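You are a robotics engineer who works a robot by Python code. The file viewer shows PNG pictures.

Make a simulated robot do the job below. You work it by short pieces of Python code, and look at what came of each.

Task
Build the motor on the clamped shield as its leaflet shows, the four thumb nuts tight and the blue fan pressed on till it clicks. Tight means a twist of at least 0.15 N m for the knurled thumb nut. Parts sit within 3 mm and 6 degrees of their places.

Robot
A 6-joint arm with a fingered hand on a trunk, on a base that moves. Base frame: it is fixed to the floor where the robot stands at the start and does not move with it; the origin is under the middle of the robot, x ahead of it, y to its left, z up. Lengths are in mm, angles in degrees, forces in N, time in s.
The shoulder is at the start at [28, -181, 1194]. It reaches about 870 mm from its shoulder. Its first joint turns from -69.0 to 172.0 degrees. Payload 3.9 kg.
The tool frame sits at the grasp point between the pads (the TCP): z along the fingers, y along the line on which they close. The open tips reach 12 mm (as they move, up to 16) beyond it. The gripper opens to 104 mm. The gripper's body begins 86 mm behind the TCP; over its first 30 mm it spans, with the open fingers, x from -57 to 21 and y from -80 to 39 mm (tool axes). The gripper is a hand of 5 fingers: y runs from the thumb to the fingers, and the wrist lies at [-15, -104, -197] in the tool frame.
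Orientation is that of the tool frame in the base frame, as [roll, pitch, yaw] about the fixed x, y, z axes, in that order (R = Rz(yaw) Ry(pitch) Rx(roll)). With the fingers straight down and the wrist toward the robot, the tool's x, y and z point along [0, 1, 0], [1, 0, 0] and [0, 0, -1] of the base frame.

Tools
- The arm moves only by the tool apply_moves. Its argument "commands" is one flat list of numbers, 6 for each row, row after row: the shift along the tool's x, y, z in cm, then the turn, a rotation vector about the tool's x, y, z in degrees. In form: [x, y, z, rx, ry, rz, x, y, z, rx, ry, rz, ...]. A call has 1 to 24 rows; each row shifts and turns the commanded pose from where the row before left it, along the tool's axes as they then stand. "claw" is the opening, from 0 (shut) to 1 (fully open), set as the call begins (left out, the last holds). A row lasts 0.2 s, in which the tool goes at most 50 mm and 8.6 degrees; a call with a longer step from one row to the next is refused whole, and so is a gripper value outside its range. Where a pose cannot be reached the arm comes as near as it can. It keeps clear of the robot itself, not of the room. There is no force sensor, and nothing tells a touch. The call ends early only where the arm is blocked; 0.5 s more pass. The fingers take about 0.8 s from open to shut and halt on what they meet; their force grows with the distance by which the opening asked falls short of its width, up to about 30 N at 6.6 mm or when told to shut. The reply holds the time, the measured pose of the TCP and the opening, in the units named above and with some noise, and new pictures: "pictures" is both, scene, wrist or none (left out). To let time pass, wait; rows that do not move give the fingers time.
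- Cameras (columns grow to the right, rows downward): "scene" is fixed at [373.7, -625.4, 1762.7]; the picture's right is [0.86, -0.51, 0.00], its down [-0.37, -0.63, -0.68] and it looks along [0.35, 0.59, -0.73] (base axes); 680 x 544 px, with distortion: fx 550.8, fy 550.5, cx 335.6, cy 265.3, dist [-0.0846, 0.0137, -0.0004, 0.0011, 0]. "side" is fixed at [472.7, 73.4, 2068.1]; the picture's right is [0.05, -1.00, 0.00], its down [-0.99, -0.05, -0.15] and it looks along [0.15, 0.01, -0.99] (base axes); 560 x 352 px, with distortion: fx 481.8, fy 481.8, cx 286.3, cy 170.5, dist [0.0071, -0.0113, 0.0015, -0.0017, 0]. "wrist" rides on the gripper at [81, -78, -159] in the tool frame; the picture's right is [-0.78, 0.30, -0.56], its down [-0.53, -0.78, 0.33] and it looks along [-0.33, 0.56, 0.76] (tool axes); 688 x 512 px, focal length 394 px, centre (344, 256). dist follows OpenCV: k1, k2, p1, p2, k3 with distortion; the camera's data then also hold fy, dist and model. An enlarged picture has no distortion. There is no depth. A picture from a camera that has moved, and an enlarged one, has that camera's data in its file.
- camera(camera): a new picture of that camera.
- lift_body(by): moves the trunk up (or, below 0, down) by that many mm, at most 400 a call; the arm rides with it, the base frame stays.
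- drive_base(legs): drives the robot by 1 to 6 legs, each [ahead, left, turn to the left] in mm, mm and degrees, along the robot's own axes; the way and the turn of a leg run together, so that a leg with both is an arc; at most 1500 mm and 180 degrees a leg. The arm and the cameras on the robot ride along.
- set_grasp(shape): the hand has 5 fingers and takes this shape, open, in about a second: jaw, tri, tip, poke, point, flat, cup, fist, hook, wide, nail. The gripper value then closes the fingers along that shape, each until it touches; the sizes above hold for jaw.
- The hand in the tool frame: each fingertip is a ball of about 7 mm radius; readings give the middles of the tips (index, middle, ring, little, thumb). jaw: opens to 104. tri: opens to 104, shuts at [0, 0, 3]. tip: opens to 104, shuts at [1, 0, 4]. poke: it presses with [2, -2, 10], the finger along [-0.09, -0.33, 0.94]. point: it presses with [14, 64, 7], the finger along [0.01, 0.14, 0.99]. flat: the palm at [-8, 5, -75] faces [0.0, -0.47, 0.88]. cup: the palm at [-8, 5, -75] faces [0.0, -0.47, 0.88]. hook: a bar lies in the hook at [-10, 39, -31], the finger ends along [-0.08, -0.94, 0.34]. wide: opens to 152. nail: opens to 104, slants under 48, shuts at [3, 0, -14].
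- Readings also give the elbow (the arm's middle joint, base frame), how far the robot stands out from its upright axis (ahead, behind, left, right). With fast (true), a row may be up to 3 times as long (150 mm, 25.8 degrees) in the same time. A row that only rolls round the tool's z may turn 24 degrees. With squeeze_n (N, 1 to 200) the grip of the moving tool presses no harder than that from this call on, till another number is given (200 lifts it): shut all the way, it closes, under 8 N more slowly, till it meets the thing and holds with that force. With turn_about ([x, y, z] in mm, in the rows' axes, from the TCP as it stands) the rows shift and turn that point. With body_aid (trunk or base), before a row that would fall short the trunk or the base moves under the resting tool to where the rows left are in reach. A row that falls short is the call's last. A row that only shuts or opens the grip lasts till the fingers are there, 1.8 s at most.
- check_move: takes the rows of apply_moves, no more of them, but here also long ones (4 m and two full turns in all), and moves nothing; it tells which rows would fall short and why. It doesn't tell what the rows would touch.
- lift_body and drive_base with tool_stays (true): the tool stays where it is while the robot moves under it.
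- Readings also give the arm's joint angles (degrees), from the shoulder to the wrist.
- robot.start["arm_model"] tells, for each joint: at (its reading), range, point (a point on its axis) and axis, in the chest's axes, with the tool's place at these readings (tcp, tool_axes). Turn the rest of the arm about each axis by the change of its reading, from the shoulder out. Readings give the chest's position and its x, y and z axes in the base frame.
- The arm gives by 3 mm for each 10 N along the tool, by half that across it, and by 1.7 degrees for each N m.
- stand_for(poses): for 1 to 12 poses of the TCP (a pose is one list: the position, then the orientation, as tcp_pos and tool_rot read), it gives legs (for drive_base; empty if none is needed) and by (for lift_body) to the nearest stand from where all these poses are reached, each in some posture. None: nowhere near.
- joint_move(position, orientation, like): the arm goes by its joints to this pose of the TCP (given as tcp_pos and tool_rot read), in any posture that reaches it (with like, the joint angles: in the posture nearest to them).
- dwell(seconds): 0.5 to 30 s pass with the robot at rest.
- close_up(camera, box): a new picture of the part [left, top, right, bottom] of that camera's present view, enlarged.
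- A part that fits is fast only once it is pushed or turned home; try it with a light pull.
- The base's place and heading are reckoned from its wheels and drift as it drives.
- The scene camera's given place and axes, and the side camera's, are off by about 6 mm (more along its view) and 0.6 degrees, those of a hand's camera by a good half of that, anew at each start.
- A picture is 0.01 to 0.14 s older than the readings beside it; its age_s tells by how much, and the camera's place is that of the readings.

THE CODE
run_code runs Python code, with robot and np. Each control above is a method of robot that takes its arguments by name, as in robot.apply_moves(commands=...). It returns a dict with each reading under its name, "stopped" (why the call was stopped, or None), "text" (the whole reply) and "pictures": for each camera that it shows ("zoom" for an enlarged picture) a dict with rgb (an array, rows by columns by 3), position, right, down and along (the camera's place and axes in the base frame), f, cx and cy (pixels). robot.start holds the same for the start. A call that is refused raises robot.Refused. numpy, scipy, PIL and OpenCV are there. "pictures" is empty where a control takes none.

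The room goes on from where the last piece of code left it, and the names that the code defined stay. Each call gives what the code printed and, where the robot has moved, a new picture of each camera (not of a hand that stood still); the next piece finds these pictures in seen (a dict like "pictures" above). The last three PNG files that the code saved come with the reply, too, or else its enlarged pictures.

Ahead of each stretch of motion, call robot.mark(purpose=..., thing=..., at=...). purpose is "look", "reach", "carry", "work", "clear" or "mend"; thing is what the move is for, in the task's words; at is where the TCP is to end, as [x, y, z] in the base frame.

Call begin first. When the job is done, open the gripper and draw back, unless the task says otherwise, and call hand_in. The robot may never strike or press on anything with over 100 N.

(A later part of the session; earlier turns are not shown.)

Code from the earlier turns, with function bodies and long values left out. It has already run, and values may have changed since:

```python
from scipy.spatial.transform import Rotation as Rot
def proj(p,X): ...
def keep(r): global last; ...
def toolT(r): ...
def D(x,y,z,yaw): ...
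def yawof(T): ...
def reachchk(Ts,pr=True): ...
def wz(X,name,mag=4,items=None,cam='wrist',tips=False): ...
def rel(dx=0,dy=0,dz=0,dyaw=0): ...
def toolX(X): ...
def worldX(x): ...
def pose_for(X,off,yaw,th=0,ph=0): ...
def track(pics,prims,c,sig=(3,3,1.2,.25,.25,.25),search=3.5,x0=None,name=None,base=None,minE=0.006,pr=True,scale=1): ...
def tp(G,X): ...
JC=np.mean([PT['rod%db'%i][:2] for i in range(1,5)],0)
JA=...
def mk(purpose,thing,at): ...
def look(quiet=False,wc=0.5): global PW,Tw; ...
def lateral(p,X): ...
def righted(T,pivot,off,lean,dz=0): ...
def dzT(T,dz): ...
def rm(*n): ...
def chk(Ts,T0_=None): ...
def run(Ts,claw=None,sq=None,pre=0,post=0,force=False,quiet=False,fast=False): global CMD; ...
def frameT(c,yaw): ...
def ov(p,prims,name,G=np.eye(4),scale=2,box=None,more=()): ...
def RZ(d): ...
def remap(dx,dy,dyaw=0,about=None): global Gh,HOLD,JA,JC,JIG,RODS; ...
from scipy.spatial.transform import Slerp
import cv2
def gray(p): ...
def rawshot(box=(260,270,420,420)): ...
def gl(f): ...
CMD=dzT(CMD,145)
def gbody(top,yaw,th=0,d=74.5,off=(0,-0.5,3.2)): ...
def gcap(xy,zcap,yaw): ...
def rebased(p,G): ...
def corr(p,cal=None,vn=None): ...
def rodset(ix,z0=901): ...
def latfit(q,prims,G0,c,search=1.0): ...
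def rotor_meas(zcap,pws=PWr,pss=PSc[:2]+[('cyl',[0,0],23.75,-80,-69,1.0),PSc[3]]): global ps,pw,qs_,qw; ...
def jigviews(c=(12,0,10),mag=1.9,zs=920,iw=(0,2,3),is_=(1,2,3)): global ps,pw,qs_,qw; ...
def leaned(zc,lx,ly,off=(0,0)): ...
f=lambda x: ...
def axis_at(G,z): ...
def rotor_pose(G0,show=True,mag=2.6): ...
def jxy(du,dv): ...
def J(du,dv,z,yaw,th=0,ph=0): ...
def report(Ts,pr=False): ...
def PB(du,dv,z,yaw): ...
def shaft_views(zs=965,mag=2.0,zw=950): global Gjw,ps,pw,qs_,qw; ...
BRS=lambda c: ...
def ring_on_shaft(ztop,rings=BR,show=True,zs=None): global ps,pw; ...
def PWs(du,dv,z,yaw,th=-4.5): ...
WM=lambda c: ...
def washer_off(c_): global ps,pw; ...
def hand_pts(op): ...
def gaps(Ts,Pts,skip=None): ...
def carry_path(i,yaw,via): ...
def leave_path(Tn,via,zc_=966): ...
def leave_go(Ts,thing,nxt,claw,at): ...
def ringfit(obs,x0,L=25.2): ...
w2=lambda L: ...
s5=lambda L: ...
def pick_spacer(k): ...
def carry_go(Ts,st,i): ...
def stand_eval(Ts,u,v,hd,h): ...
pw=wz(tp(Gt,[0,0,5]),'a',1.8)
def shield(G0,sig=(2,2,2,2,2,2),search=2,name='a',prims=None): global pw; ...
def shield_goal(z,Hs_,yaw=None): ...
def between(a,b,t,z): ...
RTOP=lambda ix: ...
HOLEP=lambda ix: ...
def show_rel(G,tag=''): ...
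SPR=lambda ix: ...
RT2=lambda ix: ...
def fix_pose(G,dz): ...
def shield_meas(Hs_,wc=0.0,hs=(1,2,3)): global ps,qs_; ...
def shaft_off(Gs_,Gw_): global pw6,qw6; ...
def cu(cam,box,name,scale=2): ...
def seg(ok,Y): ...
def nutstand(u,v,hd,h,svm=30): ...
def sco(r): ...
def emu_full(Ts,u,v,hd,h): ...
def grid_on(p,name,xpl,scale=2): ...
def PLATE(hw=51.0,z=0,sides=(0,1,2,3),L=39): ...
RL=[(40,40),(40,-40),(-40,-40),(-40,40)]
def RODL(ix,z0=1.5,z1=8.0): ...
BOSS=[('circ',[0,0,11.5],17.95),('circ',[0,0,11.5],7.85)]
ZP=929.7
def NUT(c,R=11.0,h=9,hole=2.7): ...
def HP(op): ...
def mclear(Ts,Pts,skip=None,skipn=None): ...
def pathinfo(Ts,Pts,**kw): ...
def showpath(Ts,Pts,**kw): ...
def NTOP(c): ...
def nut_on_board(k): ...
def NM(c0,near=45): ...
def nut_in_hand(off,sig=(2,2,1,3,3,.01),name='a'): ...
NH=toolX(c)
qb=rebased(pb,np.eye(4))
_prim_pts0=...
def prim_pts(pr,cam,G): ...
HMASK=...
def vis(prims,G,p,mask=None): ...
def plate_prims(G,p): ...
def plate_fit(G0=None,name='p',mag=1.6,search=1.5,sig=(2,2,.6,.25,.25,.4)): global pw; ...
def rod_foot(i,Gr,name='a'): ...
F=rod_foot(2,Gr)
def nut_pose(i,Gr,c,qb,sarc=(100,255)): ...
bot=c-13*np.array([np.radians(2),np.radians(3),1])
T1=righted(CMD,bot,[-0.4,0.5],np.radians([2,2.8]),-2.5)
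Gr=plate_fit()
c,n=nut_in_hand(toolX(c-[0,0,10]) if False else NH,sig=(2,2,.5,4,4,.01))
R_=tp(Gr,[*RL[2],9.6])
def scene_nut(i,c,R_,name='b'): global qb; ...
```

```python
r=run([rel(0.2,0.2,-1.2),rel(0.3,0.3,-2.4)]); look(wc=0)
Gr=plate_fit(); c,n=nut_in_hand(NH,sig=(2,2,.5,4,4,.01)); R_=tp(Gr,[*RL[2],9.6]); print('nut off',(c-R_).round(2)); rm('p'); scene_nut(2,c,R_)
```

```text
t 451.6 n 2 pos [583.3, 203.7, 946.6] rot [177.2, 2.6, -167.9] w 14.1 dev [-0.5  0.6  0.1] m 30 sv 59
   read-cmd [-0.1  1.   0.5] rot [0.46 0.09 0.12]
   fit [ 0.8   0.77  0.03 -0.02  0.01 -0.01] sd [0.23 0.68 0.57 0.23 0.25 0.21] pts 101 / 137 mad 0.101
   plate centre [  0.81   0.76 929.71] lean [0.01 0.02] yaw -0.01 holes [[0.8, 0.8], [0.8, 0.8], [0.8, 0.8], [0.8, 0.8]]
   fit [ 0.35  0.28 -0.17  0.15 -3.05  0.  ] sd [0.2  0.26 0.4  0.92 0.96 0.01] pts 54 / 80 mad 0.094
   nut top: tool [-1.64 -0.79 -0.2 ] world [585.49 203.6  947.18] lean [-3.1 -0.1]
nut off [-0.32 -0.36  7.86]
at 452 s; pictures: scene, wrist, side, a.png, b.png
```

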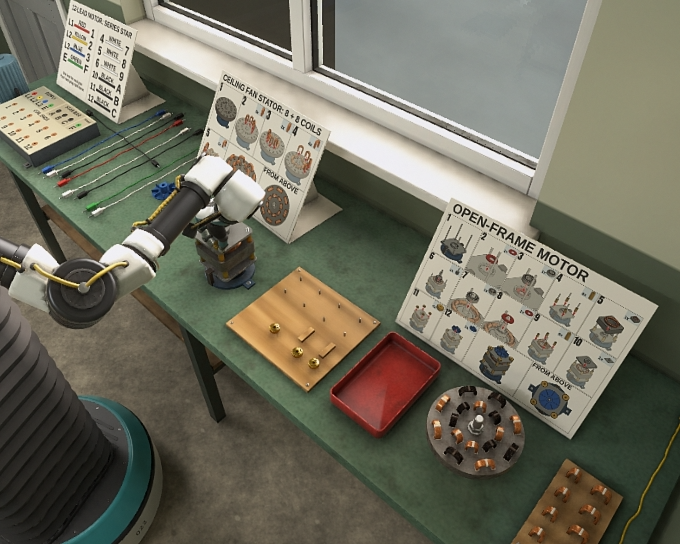

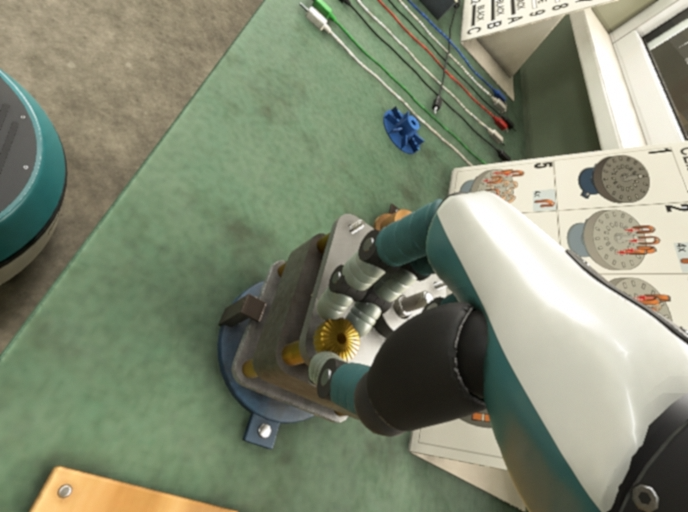

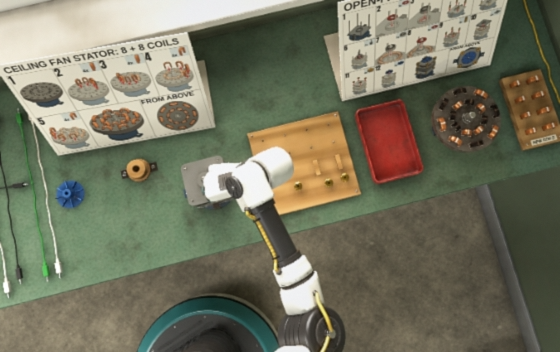

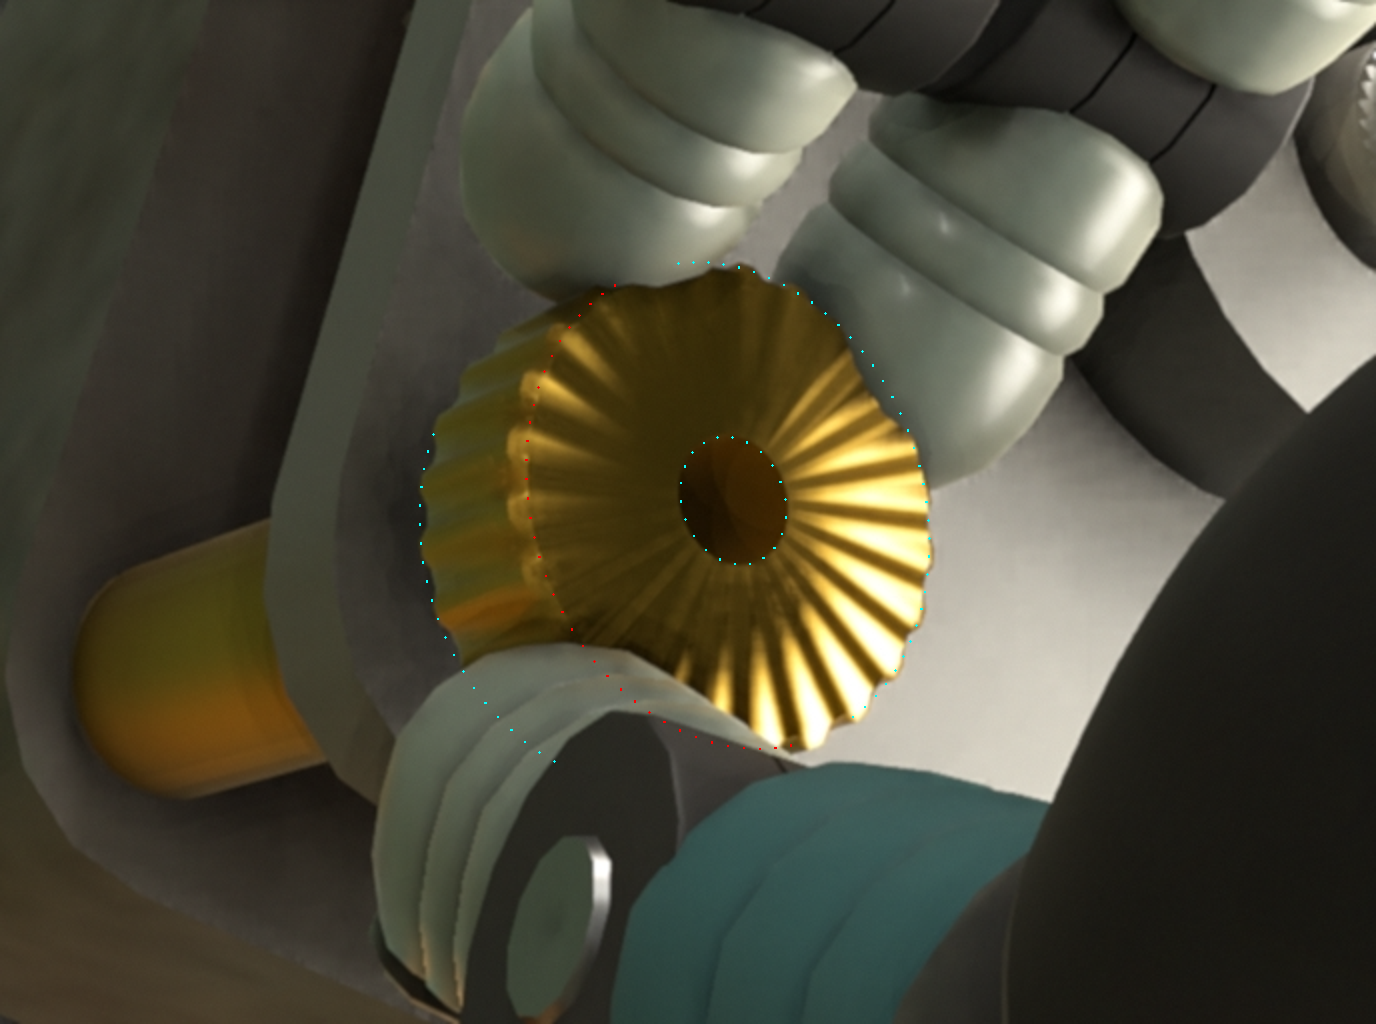

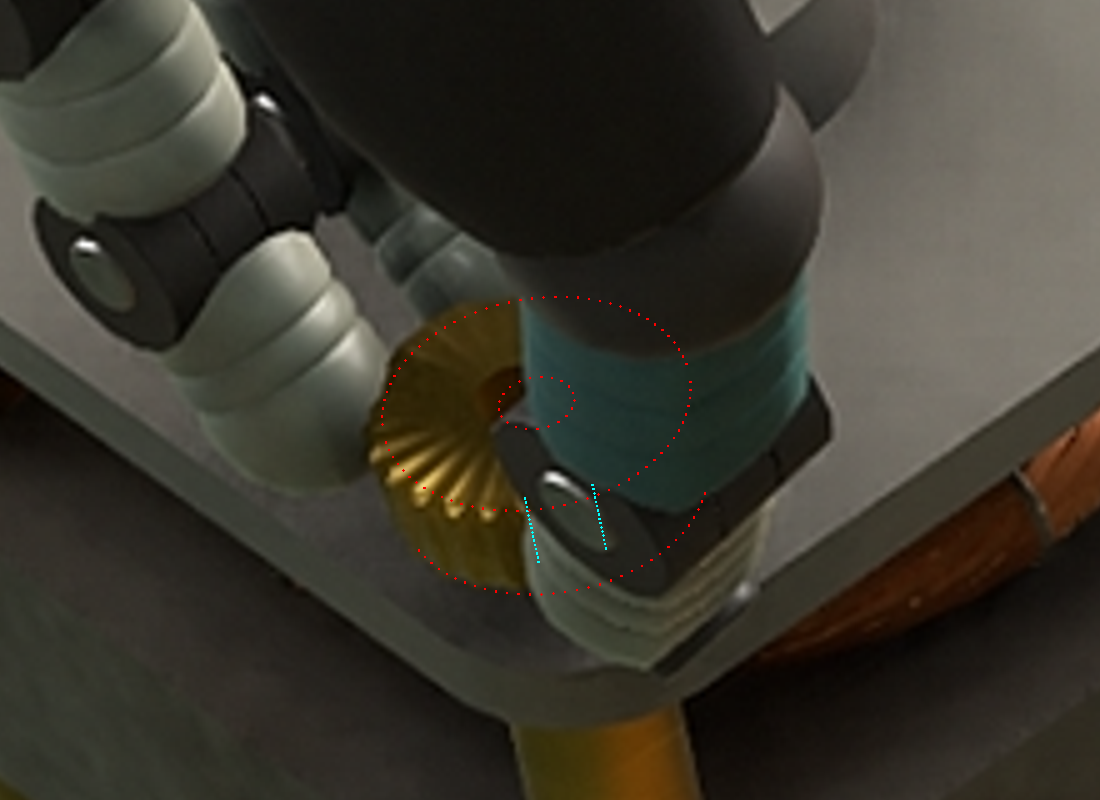

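```python
T1=righted(CMD,c-[0,0,10],[-0.3,0],np.radians([-2.0,-0.6]),-1.2)
r=run([T1,dzT(T1,-1.2),dzT(T1,-2.2)]); look(wc=0)
Gr=plate_fit(); c,n=nut_in_hand(NH,sig=(2,2,.5,4,4,.01)); R_=tp(Gr,[*RL[2],9.6]); print('nut off',(c-R_).round(2)); rm('p'); scene_nut(2,c,R_)
```

```text
t 452.4 n 3 pos [584.5, 204.6, 943.7] rot [177.5, 0.5, -167.8] w 14.0 dev [0.  1.4 0.6] m 27 sv 59
   read-cmd [0.6 1.5 0.8] rot [0.38 0.09 0.19]
   fit [ 1.46  0.69  0.02 -0.03 -0.    0.05] sd [0.22 0.67 0.57 0.23 0.25 0.2 ] pts 93 / 134 mad 0.077
   plate centre [  1.42   0.72 929.69] lean [-0.    0.03] yaw 0.05 holes [[1.4, 0.7], [1.4, 0.8], [1.5, 0.7], [1.4, 0.7]]
   fit [ 0.73  0.56 -0.14 -1.2   1.36 -0.  ] sd [0.17 0.25 0.4  0.78 0.84 0.01] pts 54 / 80 mad 0.054
   nut top: tool [-2.07 -0.6  -0.23] world [587.23 204.52 944.16] lean [1.4 1.2]
nut off [0.76 0.63 4.84]
at 452 s; pictures: scene, wrist, side, a.png, b.png
```

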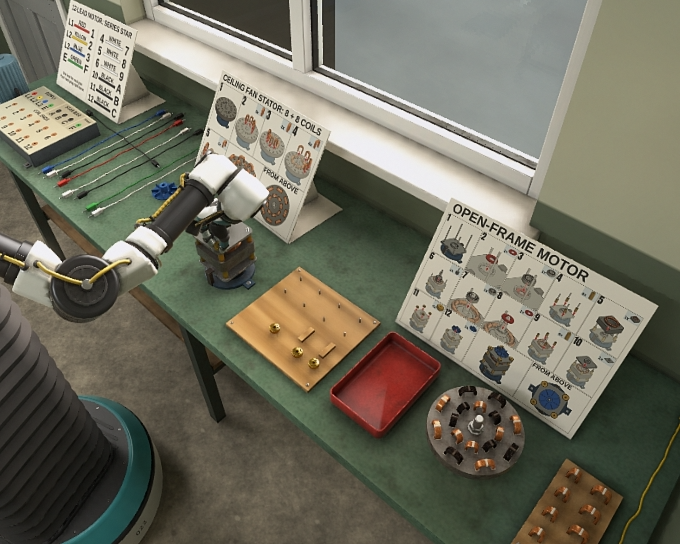

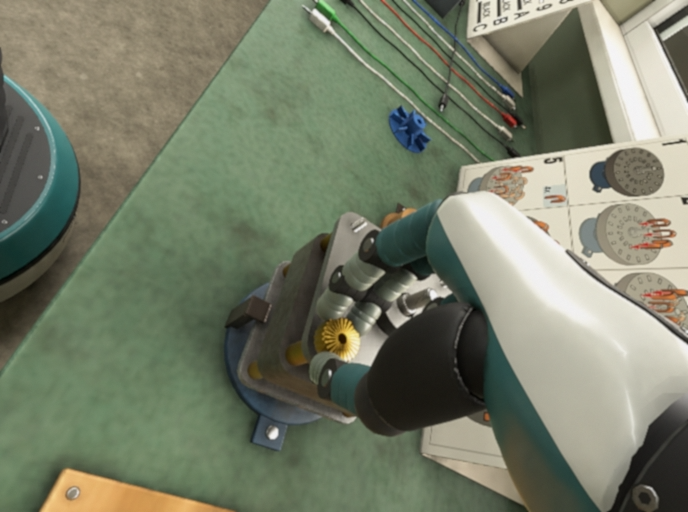

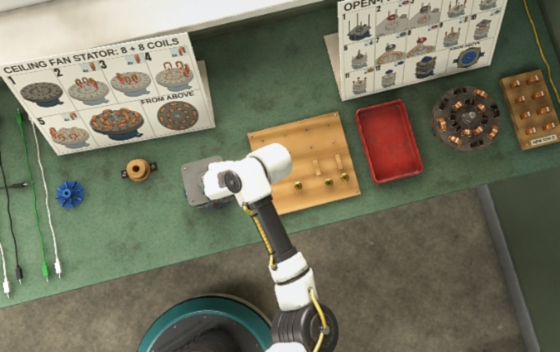

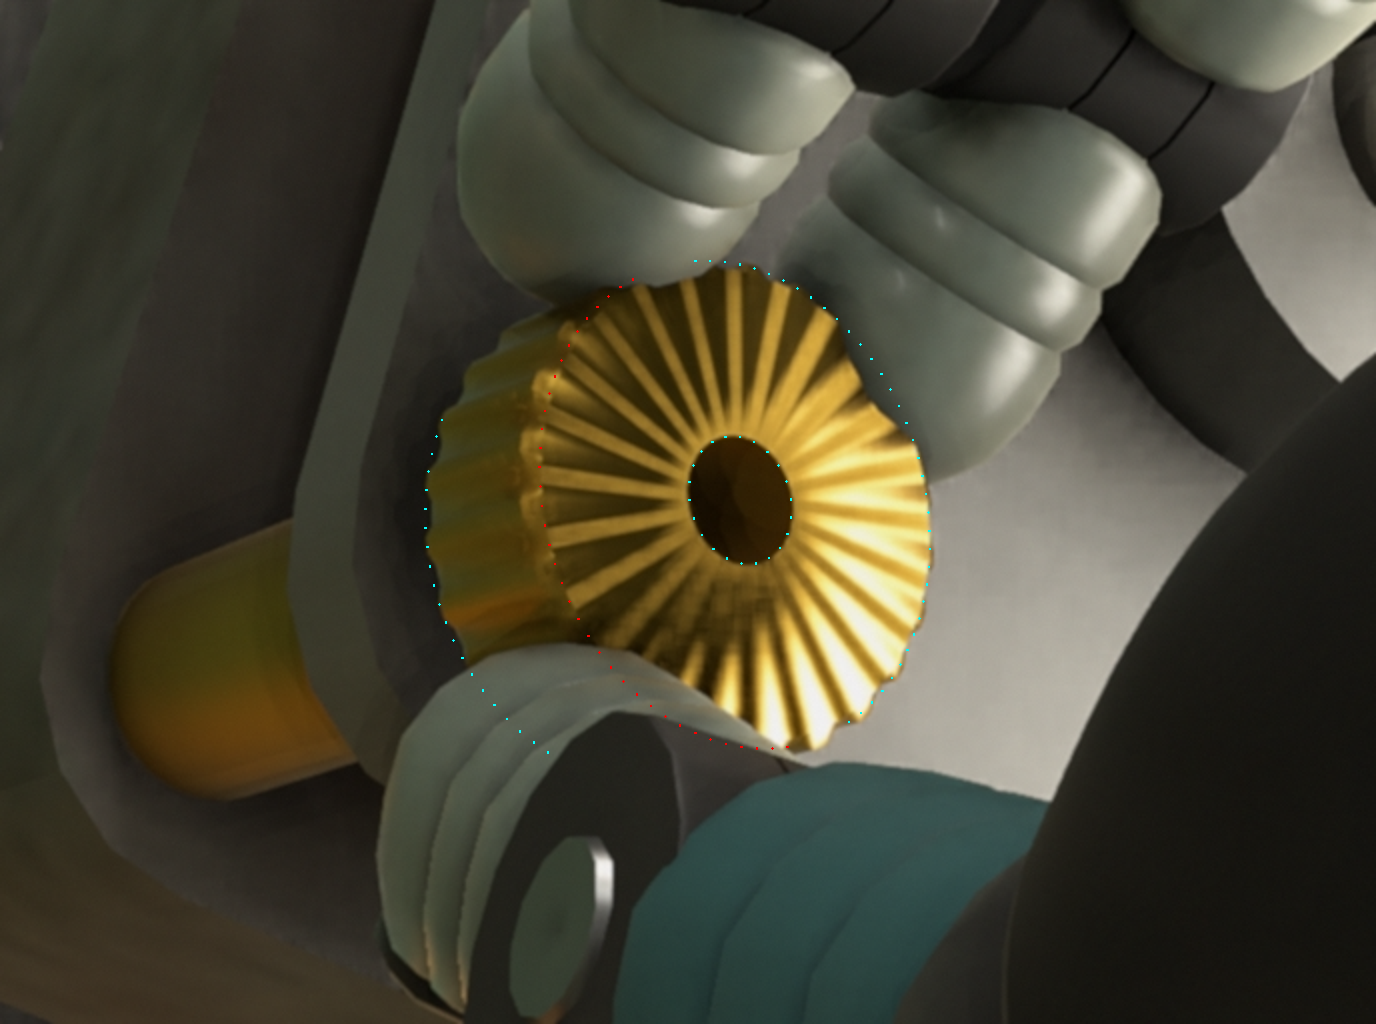

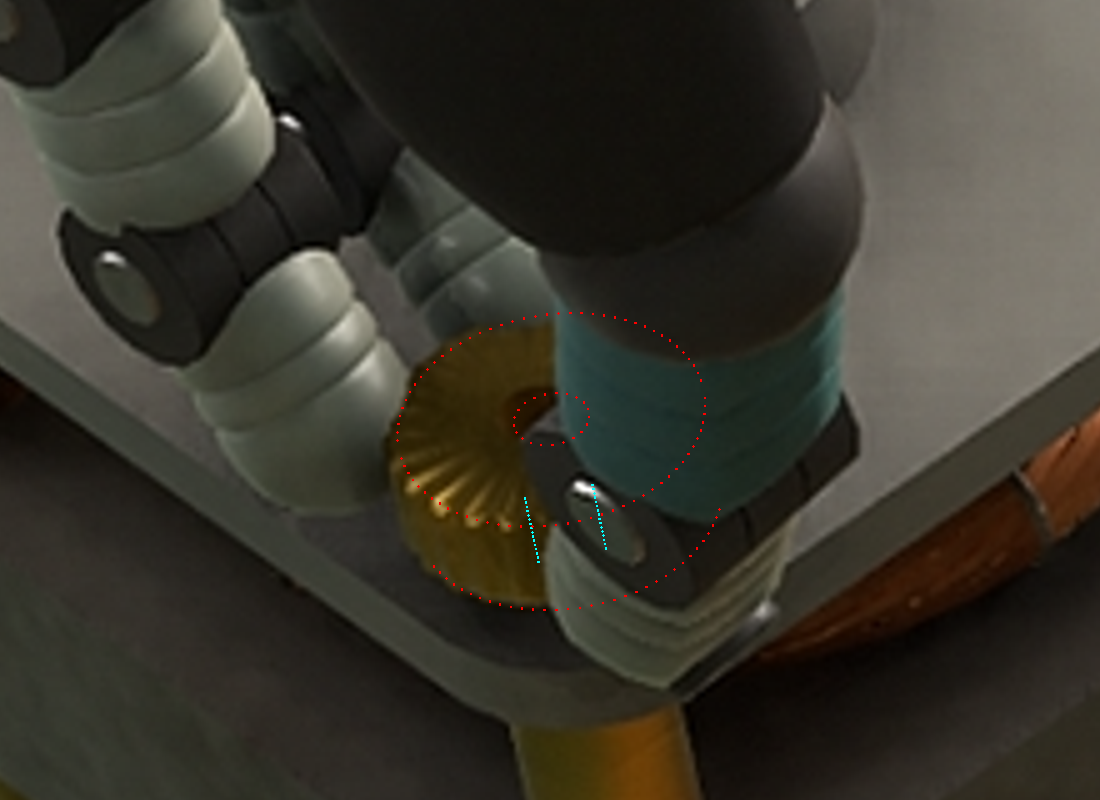

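```python
r=run([rel(-0.3,-0.3,-1.0),rel(-0.4,-0.4,-1.9)]); look(wc=0)
Gr=plate_fit(); c,n=nut_in_hand(NH,sig=(2,2,.5,4,4,.01)); R_=tp(Gr,[*RL[2],9.6]); print('nut off',(c-R_).round(2),last['fingertips']); rm('p'); scene_nut(2,c,R_)
```

```text
t 453.2 n 2 pos [584.5, 204.7, 943.4] rot [177.5, 0.5, -167.8] w 13.1 dev [0.4 1.9 2.2] m 27 sv 60
   read-cmd [0.2 1.7 2.2] rot [0.34 0.04 0.24]
   fit [ 0.74  0.62  0.01 -0.03 -0.    0.05] sd [0.23 0.67 0.57 0.23 0.25 0.2 ] pts 89 / 126 mad 0.088
   plate centre [  0.69   0.65 929.69] lean [-0.    0.03] yaw 0.05 holes [[0.6, 0.7], [0.7, 0.7], [0.7, 0.6], [0.7, 0.6]]
   fit [ 1.06  0.87 -0.02 -0.79  1.14 -0.  ] sd [0.18 0.27 0.42 0.78 0.82 0.01] pts 63 / 80 mad 0.056
   nut top: tool [-2.46 -0.36 -0.34] world [586.77 204.64 943.77] lean [1.1 0.8]
nut off [1.02 0.82 4.46] [[7.7, 12.0, 3.5], [-8.7, 13.2, 4.4], [-25.1, -4.1, -64.6], [-37.2, -4.7, -72.0], [0.7, -16.2, 2.9]]
at 453 s; pictures: scene, wrist, side, a.png, b.png
```

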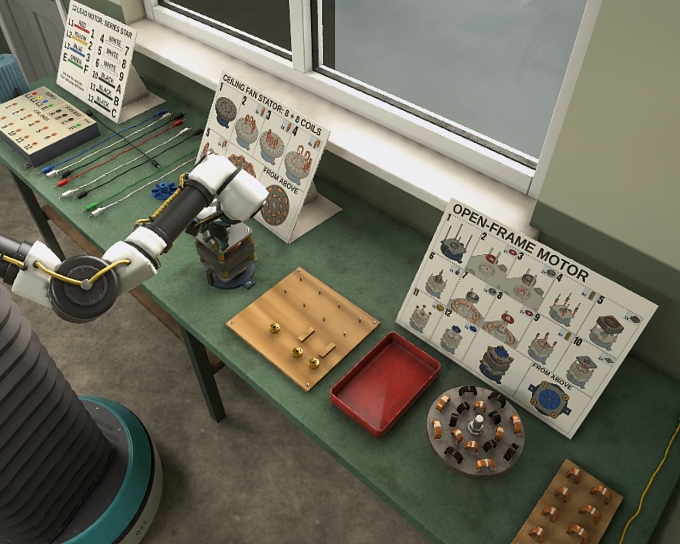

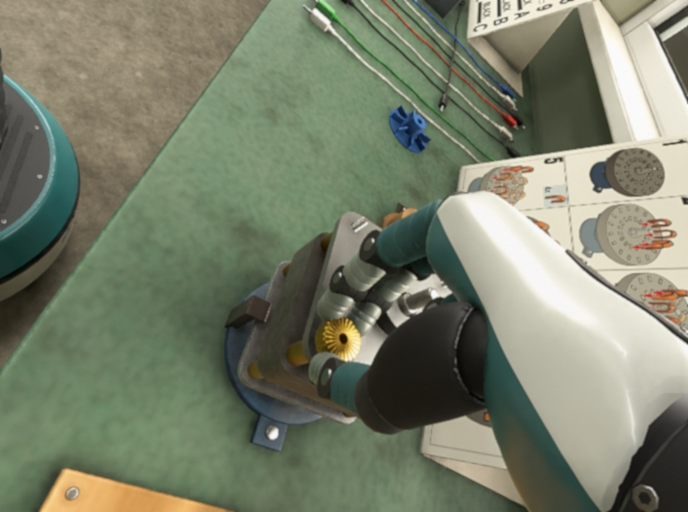

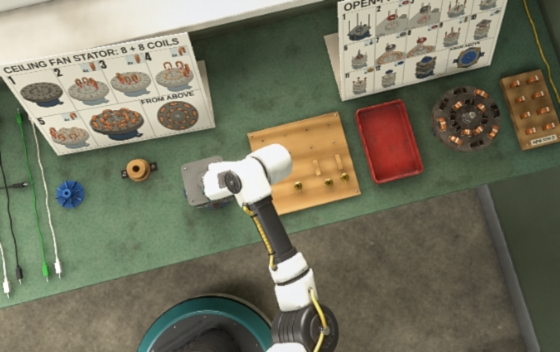

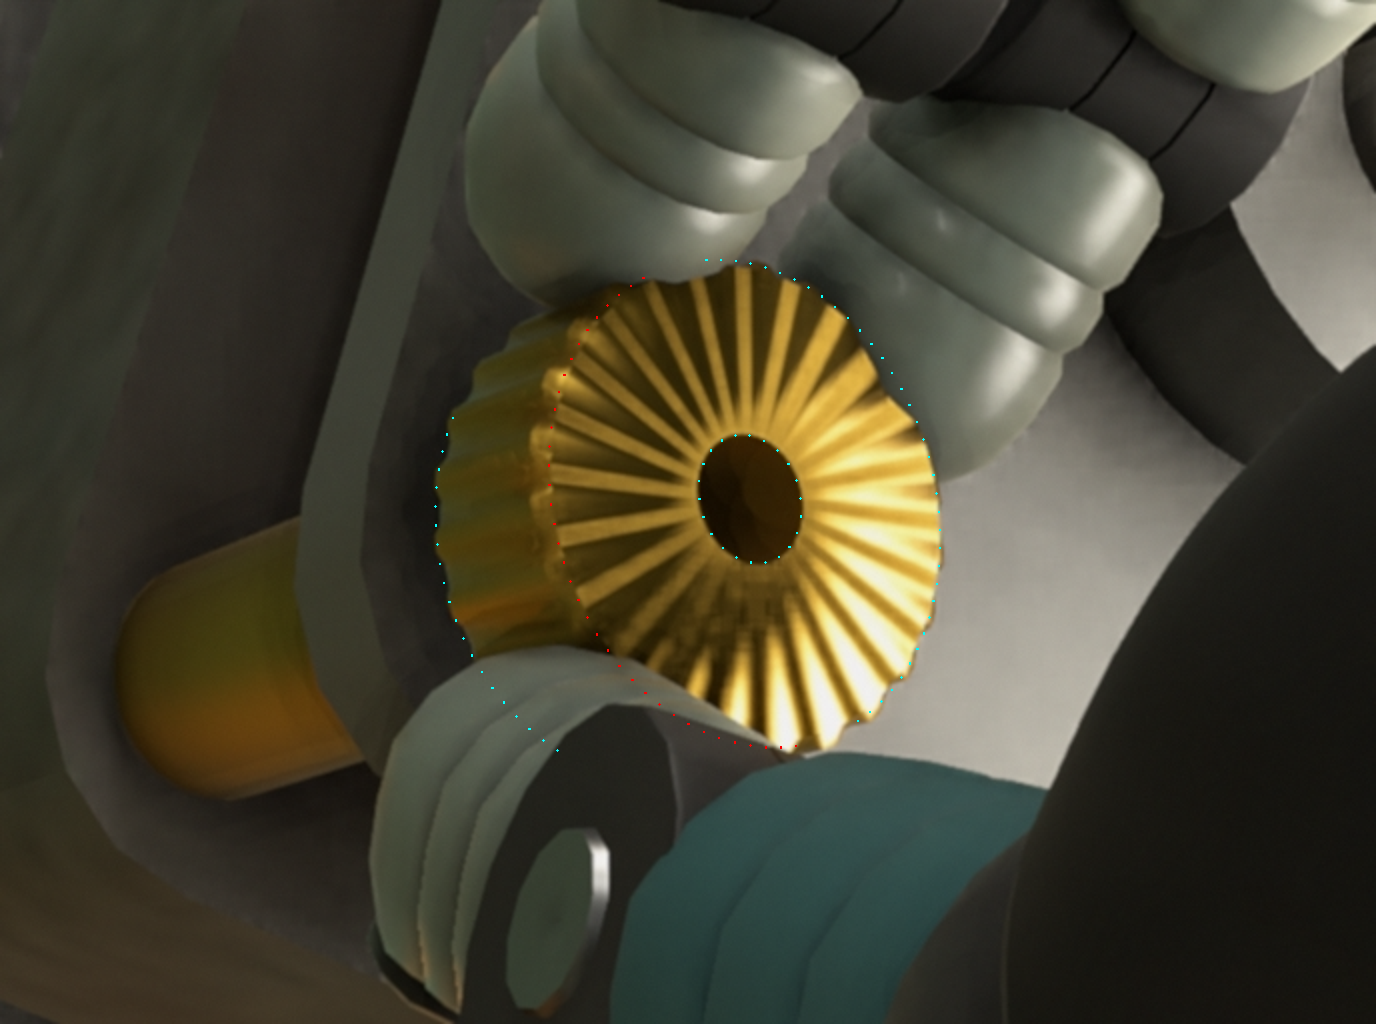

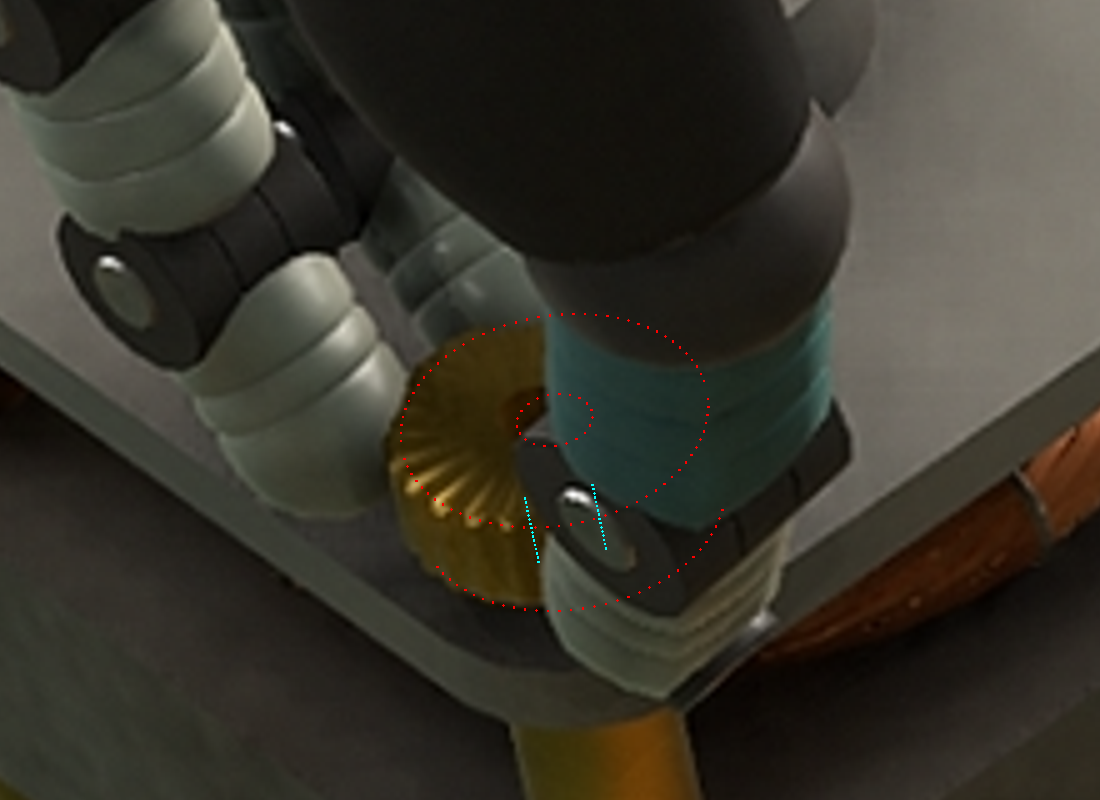

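```python
NC=np.array([-1.3,-0.9,0.0])
Pc=tp(CMD,NC); print('pivot',Pc,'rod',RODS[2],'yaw',yawof(CMD))
def ramp(total,vmax,acc):
    for m in range(1,200):
        i=np.arange(m); v=np.minimum(np.minimum(acc*(i+0.7),acc*(m-i-0.3)),vmax)
        if v.sum()>=abs(total): break
    return np.cumsum(v)/v.sum()
def stroke1(Pend,yend,zend):
    y0=yawof(CMD); P0=tp(CMD,NC); R0=RZ(-y0)[:3,:3]@CMD[:3,:3]; sl=Slerp([0,1],Rot.from_matrix([R0,D(0,0,0,0)[:3,:3]])); out=[]
    for t in ramp(yend-y0,8.3,4):
        T=np.eye(4); T[:3,:3]=RZ(y0+(yend-y0)*t)[:3,:3]@sl(t).as_matrix(); T[:3,3]=P0+(np.r_[Pend[:2],zend]-P0)*t-T[:3,:3]@NC; out.append(T)
    return out
Ts=stroke1(RODS[2]+[0.2,-0.3],32,Pc[2]+0.4); showpath(Ts,HP(14),skip=2); print(reachchk(Ts,False))
print(mclear([pose_for([*RODS[2],944],NC,y) for y in range(30,195,10)],HP(20),skip=2).round(1))
```

```text
pivot [585.53 202.17 941.19] rod [585.01 203.19] yaw 191.95302445042122
{'n': 21, 'm': 11.0, 'sv': 56.0, 'q2': 17.0, 'step': 13.0, 'c': [1.0, 1.0, 1.0, 1.0, 1.0, 1.0, 1.0, 1.0, 1.0, 1.0, 1.0, 1.0, 1.0, 1.0, 1.0, 1.0, 1.0, 1.0, 1.0, 1.0, 1.0]}
    [(-41, -40, 941, 189), (-41, -40, 941, 182), (-41, -40, 941, 174), (-40, -40, 941, 166), (-40, -39, 941, 158), (-40, -39, 941, 149), (-40, -39, 941, 141), (-40, -39, 941, 133), (-39, -39, 941, 124), (-39, -39, 941, 116), (-39, -39, 941, 108), (-39, -40, 941, 100), (-39, -40, 941, 91), (-39, -40, 941, 83), (-38, -40, 941, 75), (-38, -40, 942, 66), (-38, -40, 942, 58), (-38, -40, 942, 50), (-38, -41, 942, 42), (-38, -41, 942, 35), (-38, -41, 942, 32)]
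(np.float64(10.891228144135539), np.float64(55.75779559471389))
[3.8 3.8 3.3 3.3 3.3 3.3 3.3 3.3 3.3 3.3 3.3 3.3 3.3 3.1 3.3 3.3 3.3]
at 453 s; pictures: none, as the robot has not moved
```

```python
Ts=stroke1(RODS[2]+[0.2,-0.3],32,Pc[2]+0.2)
raw0=wz(worldX([0,0,3]),'x',5.5); rm('x')
mk('work','thumb nut',Ts[-1][:3,3])
r=run(Ts,sq=16); look(wc=0); print(last['fingertips'])
Gr=plate_fit(); c,n=nut_in_hand([-1.3,-0.9,-1.5],sig=(2,2,.5,4,4,.01)); R_=tp(Gr,[*RL[2],9.6]); print('nut off',(c-R_).round(2)); scene_nut(2,c,R_)
```

```text
t 457.7 n 21 pos [587.3, 204.9, 943.9] rot [-179.8, -0.3, 32.4] w 12.4 dev [0.5 2.1 2.5] m 11 sv 56
   read-cmd [0.6 2.4 1.7] rot [ 0.37 -0.24  0.33]
[[7.7, 12.0, 3.5], [-10.1, 11.5, 2.7], [-25.1, -4.1, -64.6], [-37.2, -4.7, -72.0], [-0.3, -15.8, 3.8]]
   fit [ 0.48  2.5  -0.55  0.15  0.04 -0.14] sd [0.1  0.08 0.19 0.16 0.15 0.11] pts 311 / 379 mad 0.08
   plate centre [  0.6    2.42 929.26] lean [ 0.04 -0.16] yaw -0.14 holes [[0.7, 2.4], [0.5, 2.3], [0.5, 2.5], [0.7, 2.6]]
   fit [-0.17 -0.07 -0.2   1.65 -1.19 -0.  ] sd [0.09 0.26 0.4  0.91 1.02 0.01] pts 51 / 80 mad 0.084
   nut top: tool [-1.48 -0.93 -1.3 ] world [585.64 205.25 944.37] lean [-1.2 -1.7]
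nut off [ 0.15 -0.4   5.63]
at 458 s; pictures: scene, wrist, side, p.png, a.png, b.png
```

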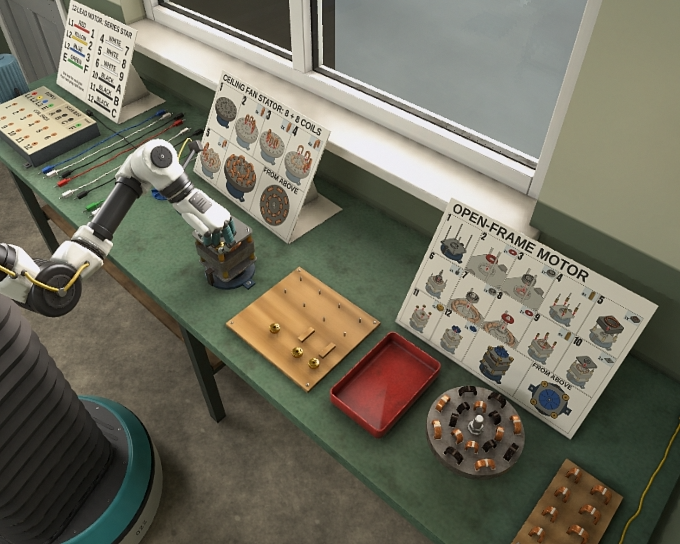

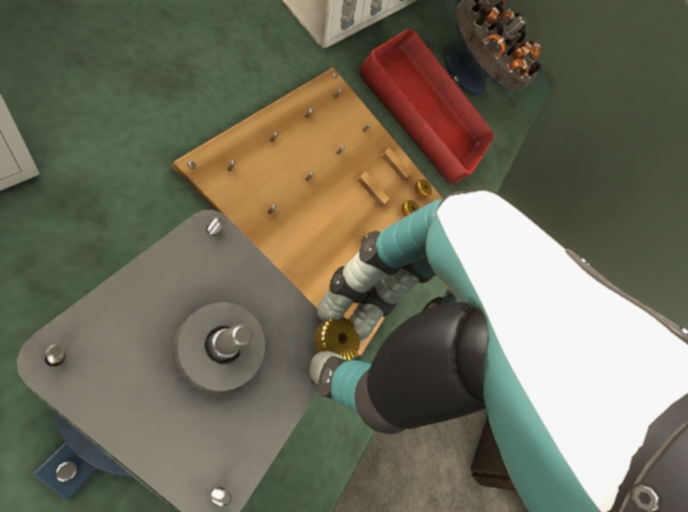

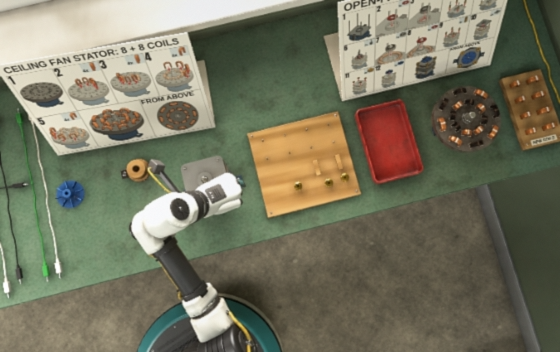

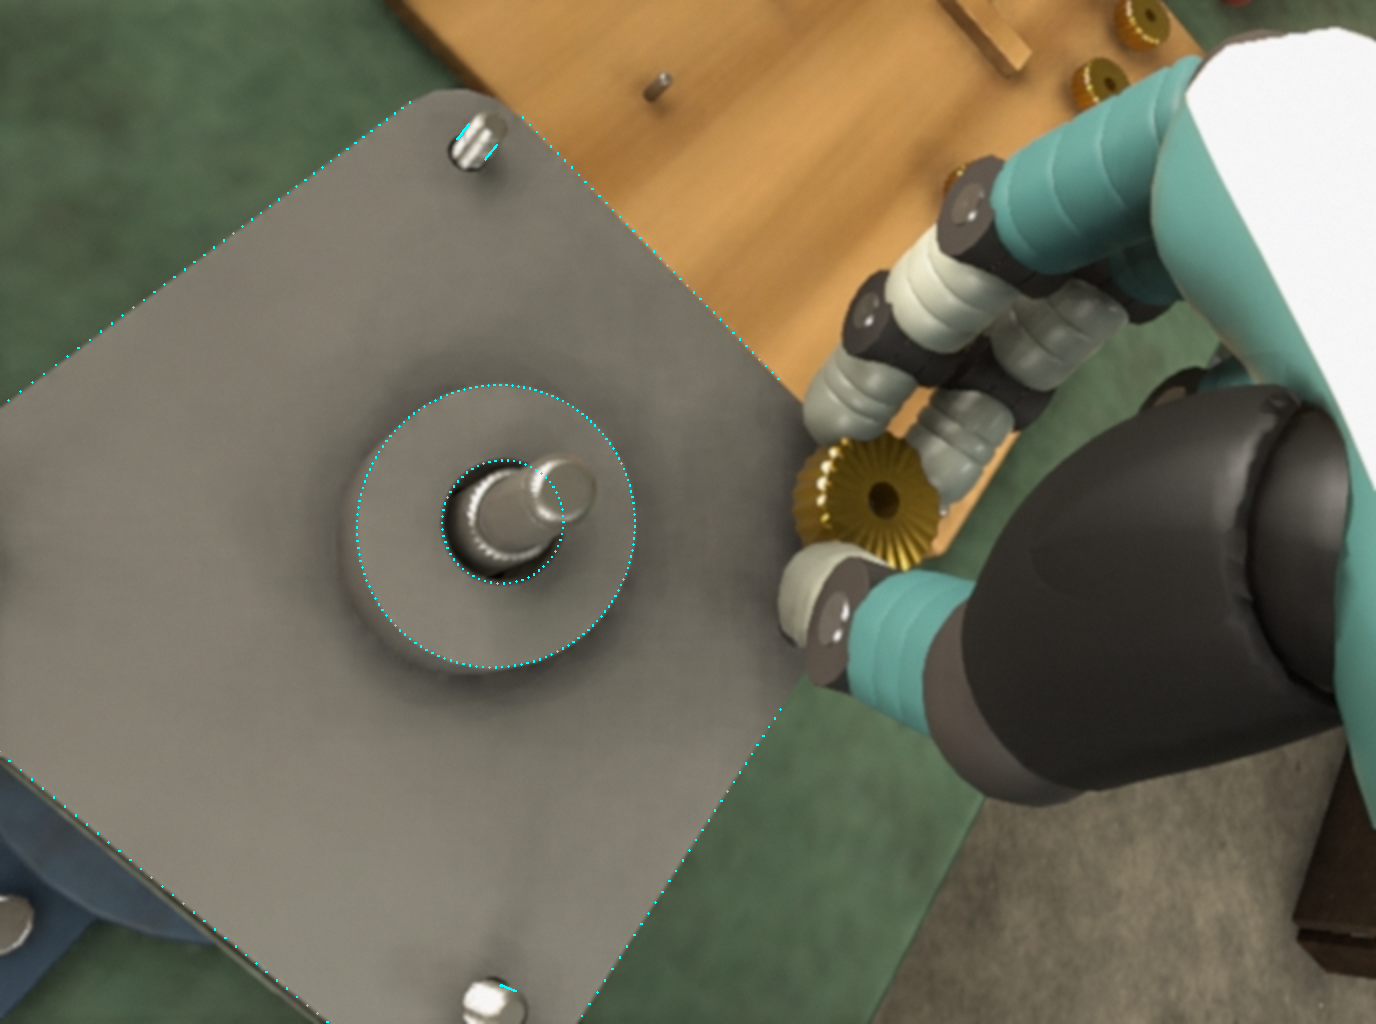

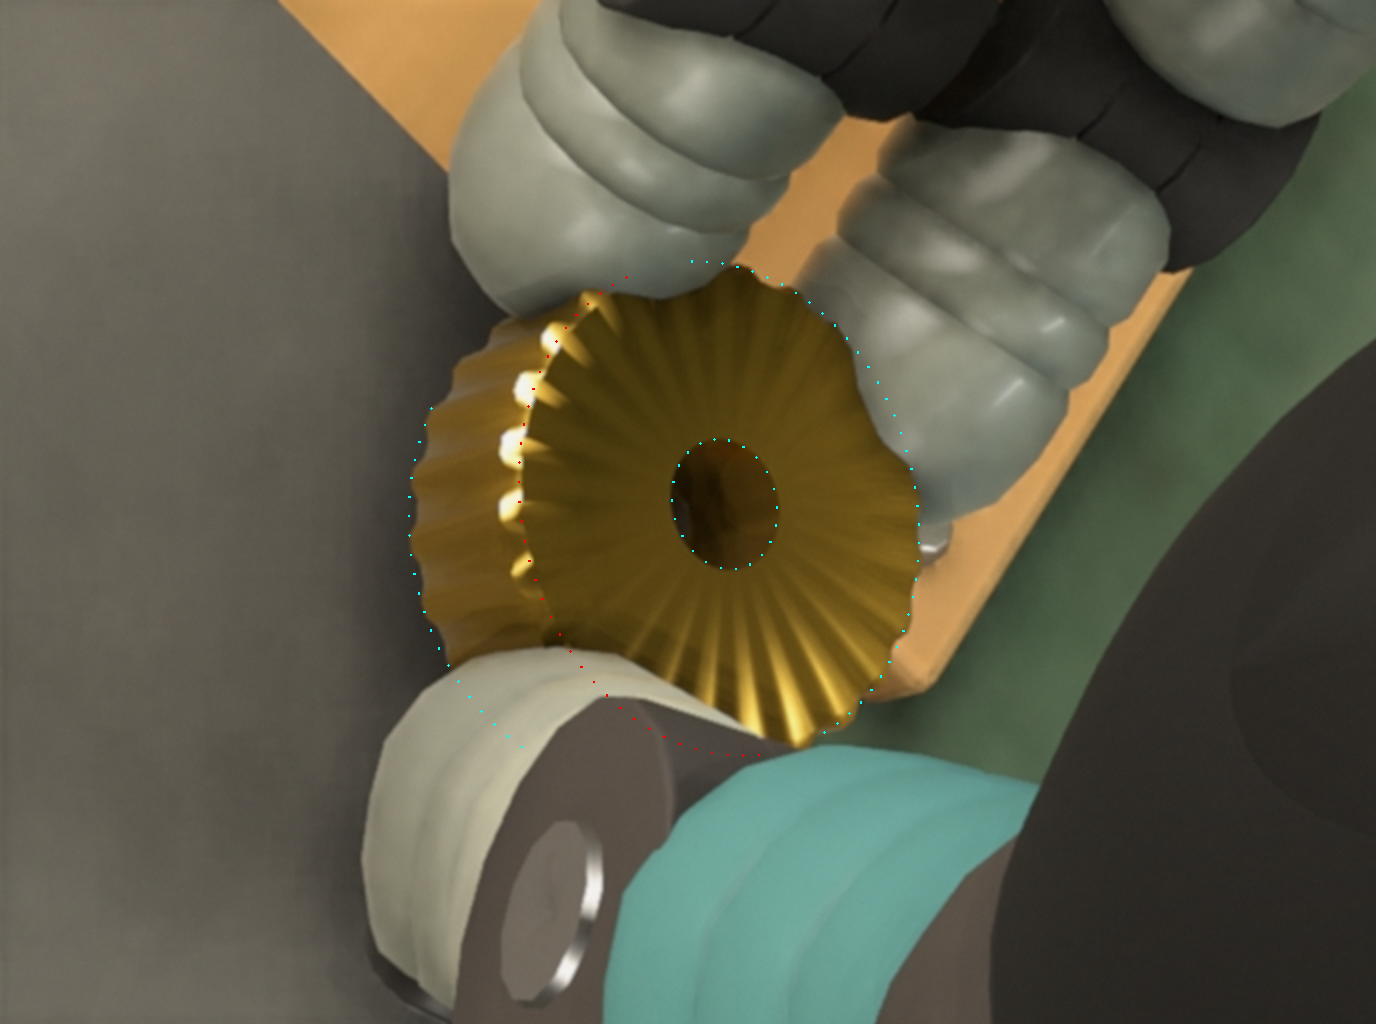

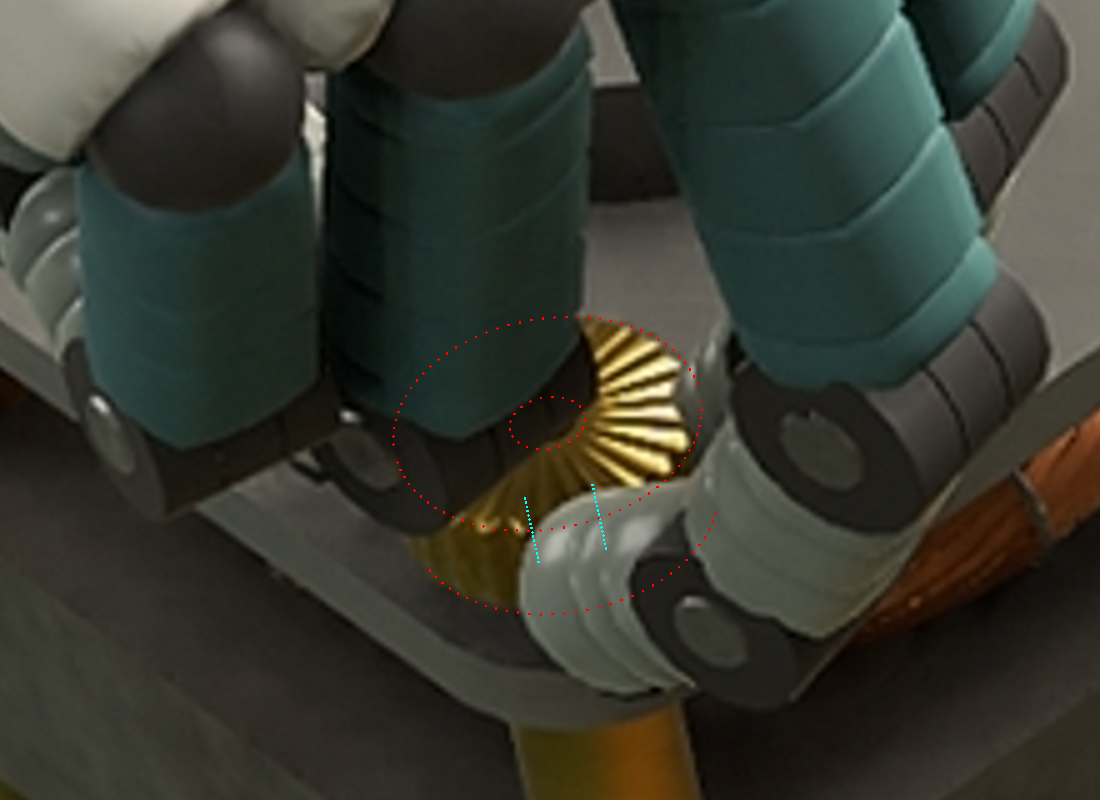

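```python
NC=np.array([-0.9,-0.8,0.0])
SKIP=('time','tcp_pos','tool_rot','gripper_width','shape','fingertips','joint angles','elbow','trunk travel left (down, up)','robot x, y, heading','stands out','chest position','chest axes',"joints allow a turn about the tool's z of")
def roll(yend,vmax,acc,claw=None,sq=None,first=(),quiet=False):
    """rows 'first' (world shifts), then a pure roll about the nut's axis to the yaw yend"""
    global CMD
    A=np.eye(4); A[:3,3]=NC; Ai=np.linalg.inv(A); T=CMD.copy(); rows=[]; Ts=[]
    for d in first:
        rows.append(np.r_[T[:3,:3].T@np.array(d,float)/10,0,0,0]); T=T.copy(); T[:3,3]+=d; Ts.append(T)
    tot=yend-yawof(T)
    if abs(tot)>0.01:
        for a in np.diff(np.r_[0,ramp(tot,vmax,acc)])*tot:
            rows.append([0,0,0,0,0,-a]); T=T@A@RZ(-a)@Ai; Ts.append(T)
    m,sv=reachchk(Ts,False); ck=chk(Ts)['text'].split('\n')[0]
    if sv<15 or ck!='every row is in reach': raise RuntimeError(ck)
    kw={}
    if claw is not None: kw['claw']=float(claw)
    if sq is not None: kw['squeeze_n']=sq
    r=keep(robot.apply_moves(commands=[round(float(x),5) for x in np.ravel(rows)],turn_about=NC.tolist(),**kw)); CMD=Ts[-1]
    ex=[l for l in r['text'].split('\n') if l.split(':')[0] not in SKIP]
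    if r['stopped'] or ex: print('!!!',r['text']); raise RuntimeError('move ended short')
    M=toolT(r); print('t',r['time'],'n',len(rows),'yaw',round(yawof(M),1),'dyaw',round(yawof(M)-yawof(CMD),2),'w',r['gripper_width'],'dev',(M[:3,3]-CMD[:3,3]).round(1),'tips',[r['fingertips'][i] for i in (0,1,4)]); return r
r=roll(198,18,7,claw=0.25,first=[(0,0,1.5)]); look(wc=0)
Gr=plate_fit(); c,n=nut_in_hand([-1.0,-0.9,-1.5],sig=(2,2,.5,4,4,.01)); R_=tp(Gr,[*RL[2],9.6]); print('nut off',(c-R_).round(2)); scene_nut(2,c,R_); rm('p')
```

```text
t 460.7 n 13 yaw 198.4 dyaw 0.4 w 28.3 dev [-1.1  0.3  0.7] tips [[9.3, 19.8, 4.3], [-8.2, 19.4, 3.8], [0.1, -23.3, 2.6]]
   read-cmd [-0.5 -0.   0.5] rot [0.67 0.14 0.36]
   fit [ 0.88  0.    0.01 -0.   -0.   -0.01] sd [0.31 0.8  0.58 0.24 0.25 0.22] pts 50 / 60 mad 0.08
   plate centre [  0.89   0.   929.71] lean [-0.  0.] yaw -0.01 holes [[0.9, -0.0], [0.9, -0.0], [0.9, 0.0], [0.9, 0.0]]
   fit [ 1.17  0.36 -0.24 -0.6   1.84  0.  ] sd [0.14 0.23 0.38 0.8  0.91 0.01] pts 60 / 80 mad 0.068
   nut top: tool [-2.23 -0.93 -1.26] world [586.4  203.3  944.65] lean [1.8 0.6]
nut off [0.51 0.1  5.34]
at 461 s; pictures: scene, wrist, side, a.png, b.png
```

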